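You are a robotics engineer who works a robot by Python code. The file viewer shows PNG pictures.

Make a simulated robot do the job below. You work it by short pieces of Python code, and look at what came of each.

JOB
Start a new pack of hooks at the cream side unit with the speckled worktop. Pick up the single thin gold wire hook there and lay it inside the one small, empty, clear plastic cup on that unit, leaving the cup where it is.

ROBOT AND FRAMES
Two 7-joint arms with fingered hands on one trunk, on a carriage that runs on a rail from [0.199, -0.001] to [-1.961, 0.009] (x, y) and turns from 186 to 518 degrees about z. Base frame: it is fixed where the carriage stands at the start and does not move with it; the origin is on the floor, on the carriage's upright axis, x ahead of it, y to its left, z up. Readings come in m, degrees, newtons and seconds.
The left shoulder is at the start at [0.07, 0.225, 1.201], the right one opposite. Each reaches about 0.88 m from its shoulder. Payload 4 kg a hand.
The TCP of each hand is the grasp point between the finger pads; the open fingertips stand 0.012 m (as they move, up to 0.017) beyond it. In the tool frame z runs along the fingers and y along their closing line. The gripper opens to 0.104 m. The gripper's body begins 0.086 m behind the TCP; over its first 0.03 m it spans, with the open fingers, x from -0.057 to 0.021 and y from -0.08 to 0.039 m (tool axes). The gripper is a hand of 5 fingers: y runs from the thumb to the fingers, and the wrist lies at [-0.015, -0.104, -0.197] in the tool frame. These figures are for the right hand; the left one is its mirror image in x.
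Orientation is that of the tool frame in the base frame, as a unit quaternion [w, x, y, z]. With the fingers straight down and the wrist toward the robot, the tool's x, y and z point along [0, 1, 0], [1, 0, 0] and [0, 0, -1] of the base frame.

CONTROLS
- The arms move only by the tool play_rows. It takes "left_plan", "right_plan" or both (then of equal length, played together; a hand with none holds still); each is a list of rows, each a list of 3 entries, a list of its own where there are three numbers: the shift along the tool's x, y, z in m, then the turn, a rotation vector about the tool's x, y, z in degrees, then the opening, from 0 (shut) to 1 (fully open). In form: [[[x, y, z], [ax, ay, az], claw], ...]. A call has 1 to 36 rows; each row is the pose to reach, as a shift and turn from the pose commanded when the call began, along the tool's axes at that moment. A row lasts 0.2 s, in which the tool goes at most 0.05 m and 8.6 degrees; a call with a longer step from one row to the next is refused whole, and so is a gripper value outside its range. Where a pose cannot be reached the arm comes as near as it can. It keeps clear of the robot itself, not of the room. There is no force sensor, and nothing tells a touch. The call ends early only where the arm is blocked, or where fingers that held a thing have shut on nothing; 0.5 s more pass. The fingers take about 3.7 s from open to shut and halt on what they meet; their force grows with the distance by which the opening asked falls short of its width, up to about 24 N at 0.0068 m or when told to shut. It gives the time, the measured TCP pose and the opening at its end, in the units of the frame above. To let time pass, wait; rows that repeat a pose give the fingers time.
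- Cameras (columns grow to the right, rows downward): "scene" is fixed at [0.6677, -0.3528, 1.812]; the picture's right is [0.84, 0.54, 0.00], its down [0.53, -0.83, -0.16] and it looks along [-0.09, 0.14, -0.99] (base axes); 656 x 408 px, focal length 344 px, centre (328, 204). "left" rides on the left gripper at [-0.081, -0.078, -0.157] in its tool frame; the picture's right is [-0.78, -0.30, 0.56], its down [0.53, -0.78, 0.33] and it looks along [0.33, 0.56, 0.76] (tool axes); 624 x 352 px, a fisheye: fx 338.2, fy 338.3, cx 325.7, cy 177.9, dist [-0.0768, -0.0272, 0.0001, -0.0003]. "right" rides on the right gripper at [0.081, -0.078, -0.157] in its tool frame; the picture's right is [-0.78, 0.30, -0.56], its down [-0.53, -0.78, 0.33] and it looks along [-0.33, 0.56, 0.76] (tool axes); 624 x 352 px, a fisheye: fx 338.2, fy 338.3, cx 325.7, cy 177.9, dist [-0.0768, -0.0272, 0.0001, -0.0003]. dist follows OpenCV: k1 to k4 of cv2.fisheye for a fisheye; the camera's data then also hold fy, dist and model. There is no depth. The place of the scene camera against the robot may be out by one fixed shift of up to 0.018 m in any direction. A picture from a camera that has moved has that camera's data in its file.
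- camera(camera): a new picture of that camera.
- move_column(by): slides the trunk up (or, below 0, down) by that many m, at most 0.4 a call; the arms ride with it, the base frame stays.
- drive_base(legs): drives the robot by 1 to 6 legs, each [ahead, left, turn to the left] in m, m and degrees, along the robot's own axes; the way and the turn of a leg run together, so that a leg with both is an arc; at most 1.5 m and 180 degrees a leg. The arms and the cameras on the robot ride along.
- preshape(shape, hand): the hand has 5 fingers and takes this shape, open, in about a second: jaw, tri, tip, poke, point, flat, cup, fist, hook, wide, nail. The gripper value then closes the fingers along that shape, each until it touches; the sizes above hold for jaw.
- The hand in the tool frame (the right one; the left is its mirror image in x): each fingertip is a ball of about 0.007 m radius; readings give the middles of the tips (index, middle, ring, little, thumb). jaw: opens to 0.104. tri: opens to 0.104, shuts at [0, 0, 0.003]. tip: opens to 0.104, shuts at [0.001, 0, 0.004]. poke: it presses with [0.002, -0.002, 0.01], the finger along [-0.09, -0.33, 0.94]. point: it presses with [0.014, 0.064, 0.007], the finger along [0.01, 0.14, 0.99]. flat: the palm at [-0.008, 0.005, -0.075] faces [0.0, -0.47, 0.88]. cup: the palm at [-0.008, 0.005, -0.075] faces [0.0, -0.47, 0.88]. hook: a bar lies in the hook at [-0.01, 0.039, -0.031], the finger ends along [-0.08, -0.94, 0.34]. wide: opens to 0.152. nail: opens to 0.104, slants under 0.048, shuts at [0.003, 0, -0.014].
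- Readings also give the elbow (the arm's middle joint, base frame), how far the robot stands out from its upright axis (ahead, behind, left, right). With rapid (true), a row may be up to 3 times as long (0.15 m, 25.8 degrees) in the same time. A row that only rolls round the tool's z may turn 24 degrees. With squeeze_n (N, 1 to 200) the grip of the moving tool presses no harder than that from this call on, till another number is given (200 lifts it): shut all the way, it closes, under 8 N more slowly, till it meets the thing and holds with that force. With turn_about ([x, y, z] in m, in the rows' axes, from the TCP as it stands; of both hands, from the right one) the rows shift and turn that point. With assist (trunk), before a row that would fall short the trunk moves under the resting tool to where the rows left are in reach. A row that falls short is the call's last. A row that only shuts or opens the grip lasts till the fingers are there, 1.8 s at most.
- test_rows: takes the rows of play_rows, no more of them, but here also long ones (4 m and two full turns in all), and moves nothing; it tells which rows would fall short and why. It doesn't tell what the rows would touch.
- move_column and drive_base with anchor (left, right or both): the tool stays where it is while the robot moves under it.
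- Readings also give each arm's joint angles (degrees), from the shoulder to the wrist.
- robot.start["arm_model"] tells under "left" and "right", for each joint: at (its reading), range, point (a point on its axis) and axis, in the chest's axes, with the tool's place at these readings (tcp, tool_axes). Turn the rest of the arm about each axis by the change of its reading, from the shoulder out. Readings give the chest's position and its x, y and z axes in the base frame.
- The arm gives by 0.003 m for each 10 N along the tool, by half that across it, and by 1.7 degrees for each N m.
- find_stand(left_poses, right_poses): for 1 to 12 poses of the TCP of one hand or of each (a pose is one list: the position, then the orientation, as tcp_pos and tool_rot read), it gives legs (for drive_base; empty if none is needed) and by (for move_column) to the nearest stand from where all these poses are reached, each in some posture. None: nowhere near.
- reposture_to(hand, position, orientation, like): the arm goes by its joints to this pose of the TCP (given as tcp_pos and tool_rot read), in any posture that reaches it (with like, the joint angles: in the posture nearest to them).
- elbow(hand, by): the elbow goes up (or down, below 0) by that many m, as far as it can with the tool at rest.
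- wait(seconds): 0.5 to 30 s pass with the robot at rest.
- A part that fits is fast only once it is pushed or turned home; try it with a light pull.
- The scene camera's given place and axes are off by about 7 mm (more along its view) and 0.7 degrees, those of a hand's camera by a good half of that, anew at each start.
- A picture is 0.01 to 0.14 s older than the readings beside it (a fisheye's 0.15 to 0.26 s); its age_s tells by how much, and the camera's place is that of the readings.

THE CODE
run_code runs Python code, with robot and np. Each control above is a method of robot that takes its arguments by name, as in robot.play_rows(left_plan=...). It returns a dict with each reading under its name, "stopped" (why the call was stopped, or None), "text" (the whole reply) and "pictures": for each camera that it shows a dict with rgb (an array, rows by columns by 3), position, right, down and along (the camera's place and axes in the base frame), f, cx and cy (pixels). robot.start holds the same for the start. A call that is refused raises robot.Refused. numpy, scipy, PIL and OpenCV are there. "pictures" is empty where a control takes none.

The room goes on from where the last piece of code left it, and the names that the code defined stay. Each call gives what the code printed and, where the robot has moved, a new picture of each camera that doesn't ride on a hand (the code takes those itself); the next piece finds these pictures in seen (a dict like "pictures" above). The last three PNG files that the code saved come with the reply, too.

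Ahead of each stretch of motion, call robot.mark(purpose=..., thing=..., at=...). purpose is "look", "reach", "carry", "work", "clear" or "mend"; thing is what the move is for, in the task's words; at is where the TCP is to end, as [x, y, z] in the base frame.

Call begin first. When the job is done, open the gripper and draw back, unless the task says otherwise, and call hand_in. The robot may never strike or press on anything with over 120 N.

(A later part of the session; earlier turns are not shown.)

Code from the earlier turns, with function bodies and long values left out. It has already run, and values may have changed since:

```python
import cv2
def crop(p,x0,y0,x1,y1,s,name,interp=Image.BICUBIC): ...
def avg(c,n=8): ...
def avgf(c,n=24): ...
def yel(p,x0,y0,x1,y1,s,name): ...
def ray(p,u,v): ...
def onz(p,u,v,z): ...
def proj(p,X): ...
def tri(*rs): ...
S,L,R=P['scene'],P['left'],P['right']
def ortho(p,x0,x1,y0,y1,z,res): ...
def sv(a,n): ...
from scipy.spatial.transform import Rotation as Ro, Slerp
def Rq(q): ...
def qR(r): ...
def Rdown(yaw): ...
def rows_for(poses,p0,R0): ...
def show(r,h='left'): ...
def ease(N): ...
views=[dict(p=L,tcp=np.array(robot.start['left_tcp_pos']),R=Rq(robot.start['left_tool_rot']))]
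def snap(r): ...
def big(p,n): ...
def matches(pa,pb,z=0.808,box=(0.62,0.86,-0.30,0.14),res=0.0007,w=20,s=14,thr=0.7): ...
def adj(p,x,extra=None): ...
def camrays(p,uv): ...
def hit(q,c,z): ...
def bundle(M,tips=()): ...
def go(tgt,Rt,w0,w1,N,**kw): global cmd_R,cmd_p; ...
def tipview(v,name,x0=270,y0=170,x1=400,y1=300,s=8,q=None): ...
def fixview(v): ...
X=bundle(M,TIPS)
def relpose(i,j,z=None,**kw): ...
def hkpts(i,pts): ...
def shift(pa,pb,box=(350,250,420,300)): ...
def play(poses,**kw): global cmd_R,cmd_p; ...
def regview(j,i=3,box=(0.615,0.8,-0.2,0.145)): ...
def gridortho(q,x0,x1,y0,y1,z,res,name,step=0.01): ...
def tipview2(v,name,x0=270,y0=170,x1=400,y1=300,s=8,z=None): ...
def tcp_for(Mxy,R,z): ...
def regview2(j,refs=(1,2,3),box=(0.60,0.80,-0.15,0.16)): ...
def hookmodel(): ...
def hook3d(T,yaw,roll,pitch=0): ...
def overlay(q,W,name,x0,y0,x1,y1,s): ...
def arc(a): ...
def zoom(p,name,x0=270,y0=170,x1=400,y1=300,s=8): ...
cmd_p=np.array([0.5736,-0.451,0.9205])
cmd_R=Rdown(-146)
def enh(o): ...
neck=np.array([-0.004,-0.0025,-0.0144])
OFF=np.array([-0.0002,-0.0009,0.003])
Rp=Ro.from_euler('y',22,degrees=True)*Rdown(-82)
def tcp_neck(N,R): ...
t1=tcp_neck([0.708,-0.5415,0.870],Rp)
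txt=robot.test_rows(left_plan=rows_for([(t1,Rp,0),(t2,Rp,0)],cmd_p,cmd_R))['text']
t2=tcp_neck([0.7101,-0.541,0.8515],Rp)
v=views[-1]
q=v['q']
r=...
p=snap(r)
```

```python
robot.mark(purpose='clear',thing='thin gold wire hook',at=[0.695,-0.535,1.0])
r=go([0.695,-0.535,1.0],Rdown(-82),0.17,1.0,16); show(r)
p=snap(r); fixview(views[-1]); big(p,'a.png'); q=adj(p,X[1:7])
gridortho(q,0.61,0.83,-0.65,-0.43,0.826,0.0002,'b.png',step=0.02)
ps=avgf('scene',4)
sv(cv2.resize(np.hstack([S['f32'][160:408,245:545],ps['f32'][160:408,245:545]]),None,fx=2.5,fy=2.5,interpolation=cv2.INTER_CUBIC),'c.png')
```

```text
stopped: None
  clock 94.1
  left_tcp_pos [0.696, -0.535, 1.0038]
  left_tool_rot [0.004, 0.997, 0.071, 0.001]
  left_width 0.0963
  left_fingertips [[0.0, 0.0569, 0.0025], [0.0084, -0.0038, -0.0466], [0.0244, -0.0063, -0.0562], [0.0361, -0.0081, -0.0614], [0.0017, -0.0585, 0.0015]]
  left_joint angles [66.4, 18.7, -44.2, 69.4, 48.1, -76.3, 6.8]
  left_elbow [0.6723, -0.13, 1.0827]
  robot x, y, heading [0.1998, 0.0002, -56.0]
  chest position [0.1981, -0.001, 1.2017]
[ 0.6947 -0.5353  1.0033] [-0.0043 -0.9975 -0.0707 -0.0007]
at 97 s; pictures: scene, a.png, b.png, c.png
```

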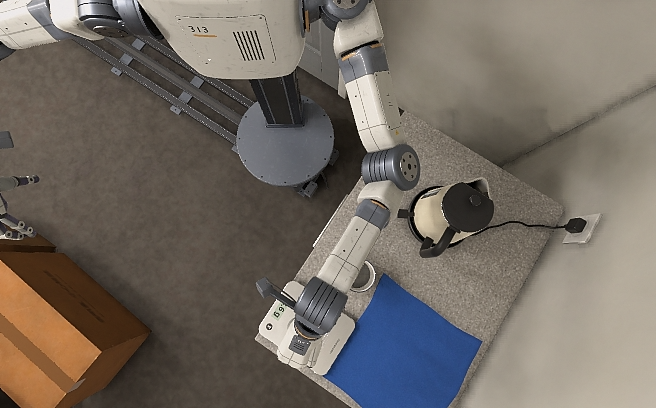

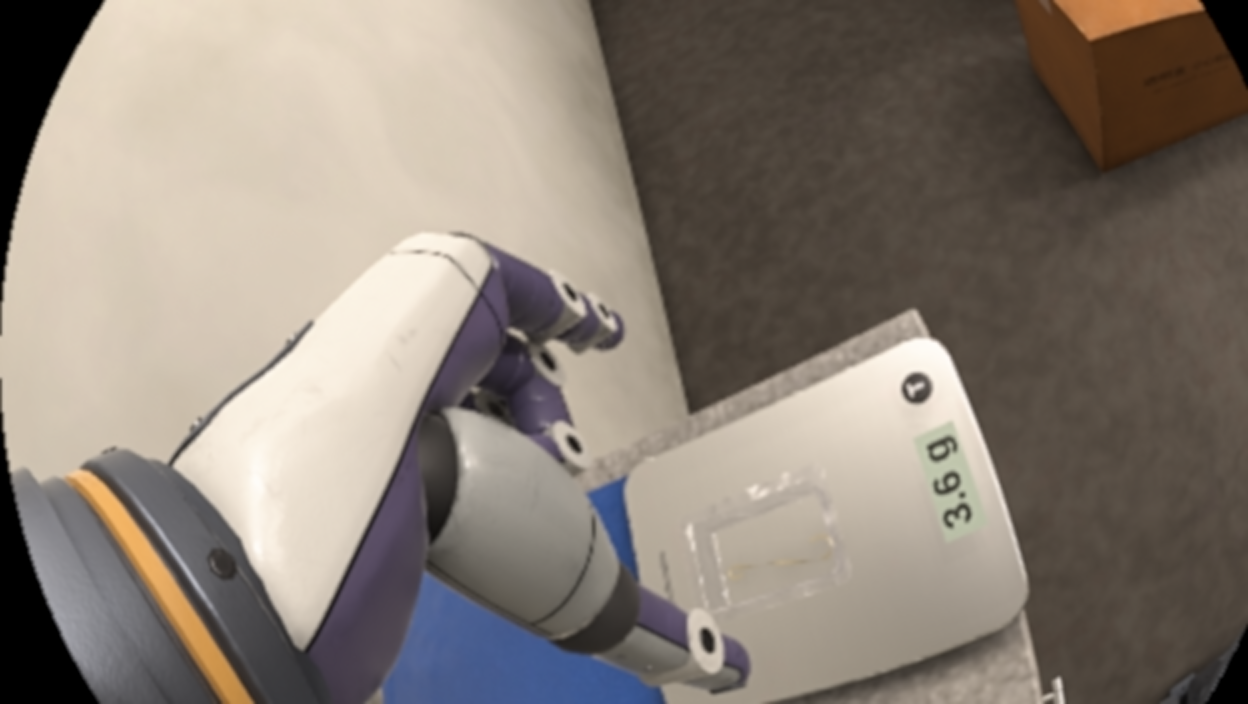

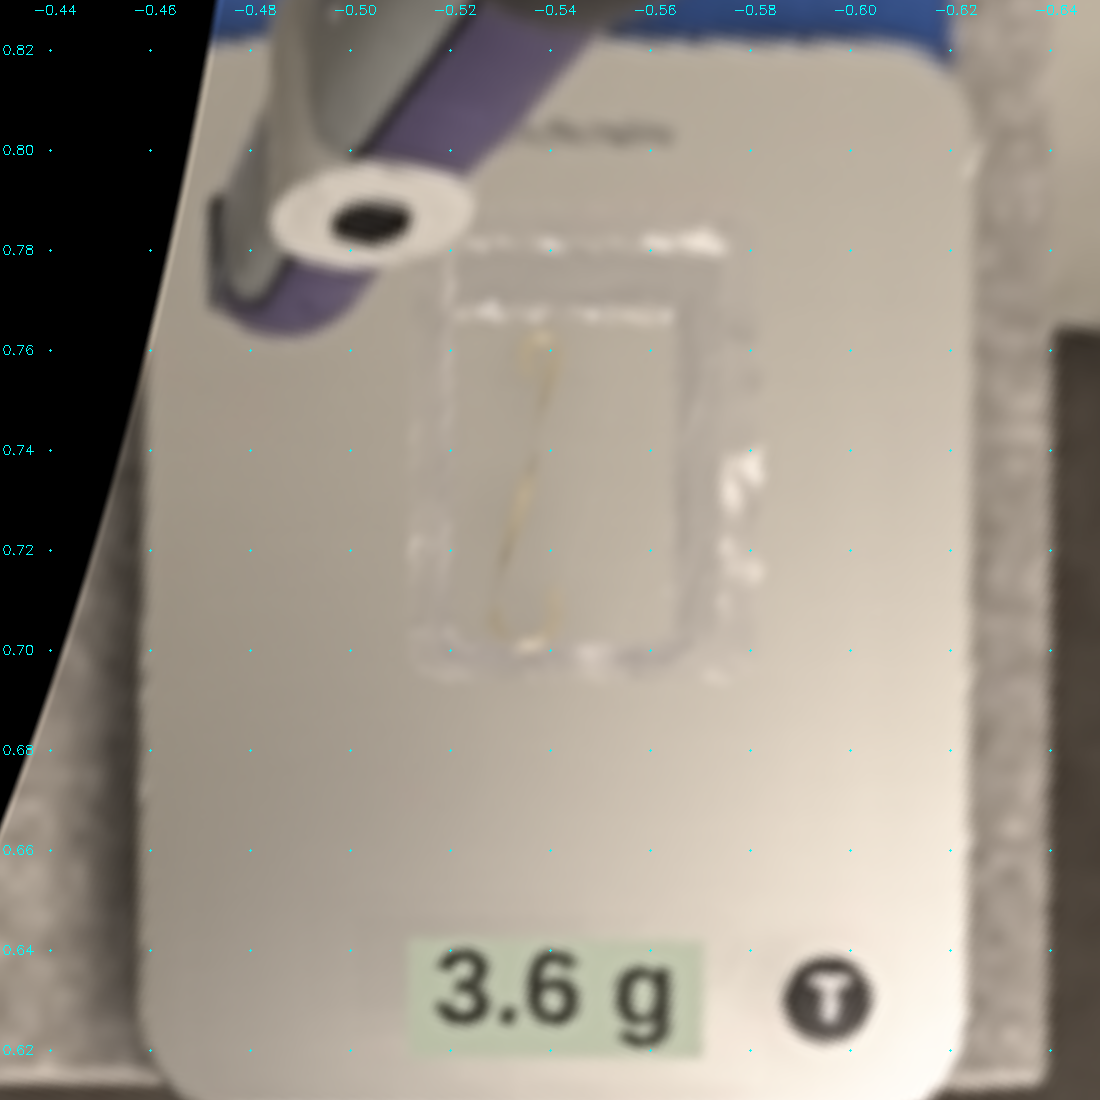

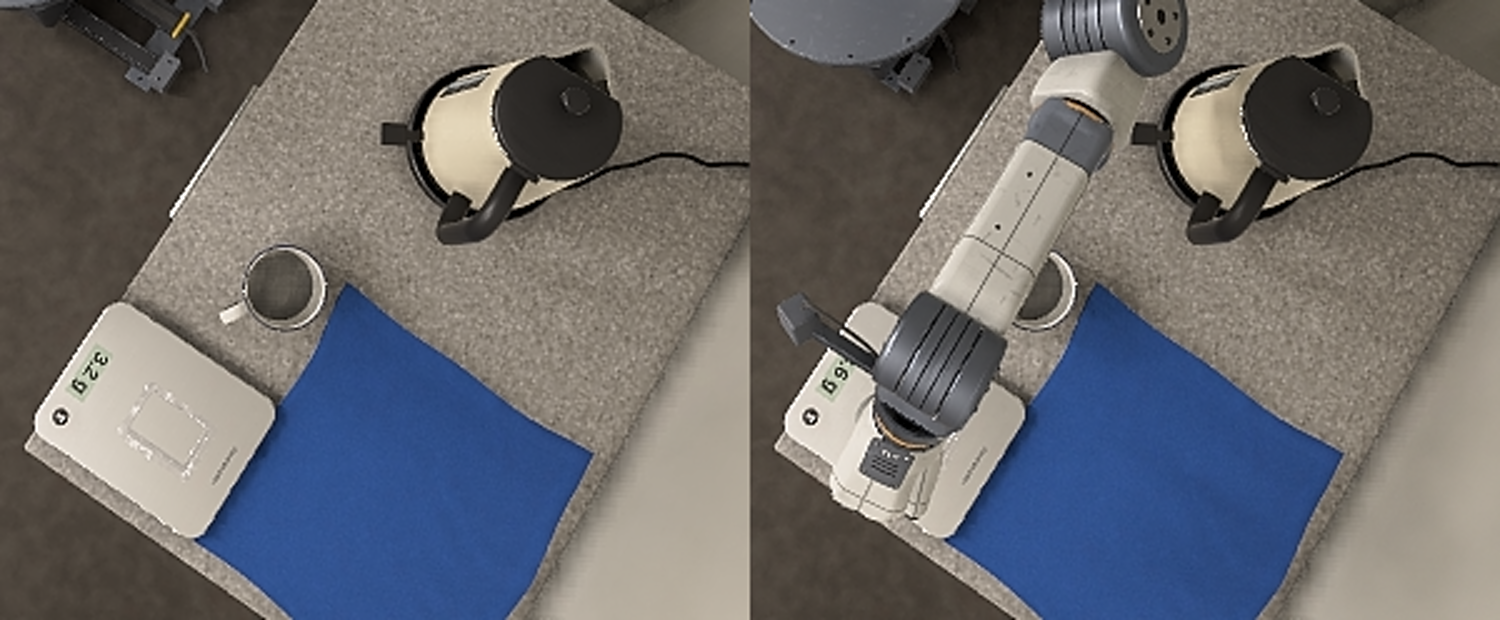

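Request:
hand_in()

```text
Handed in.
```

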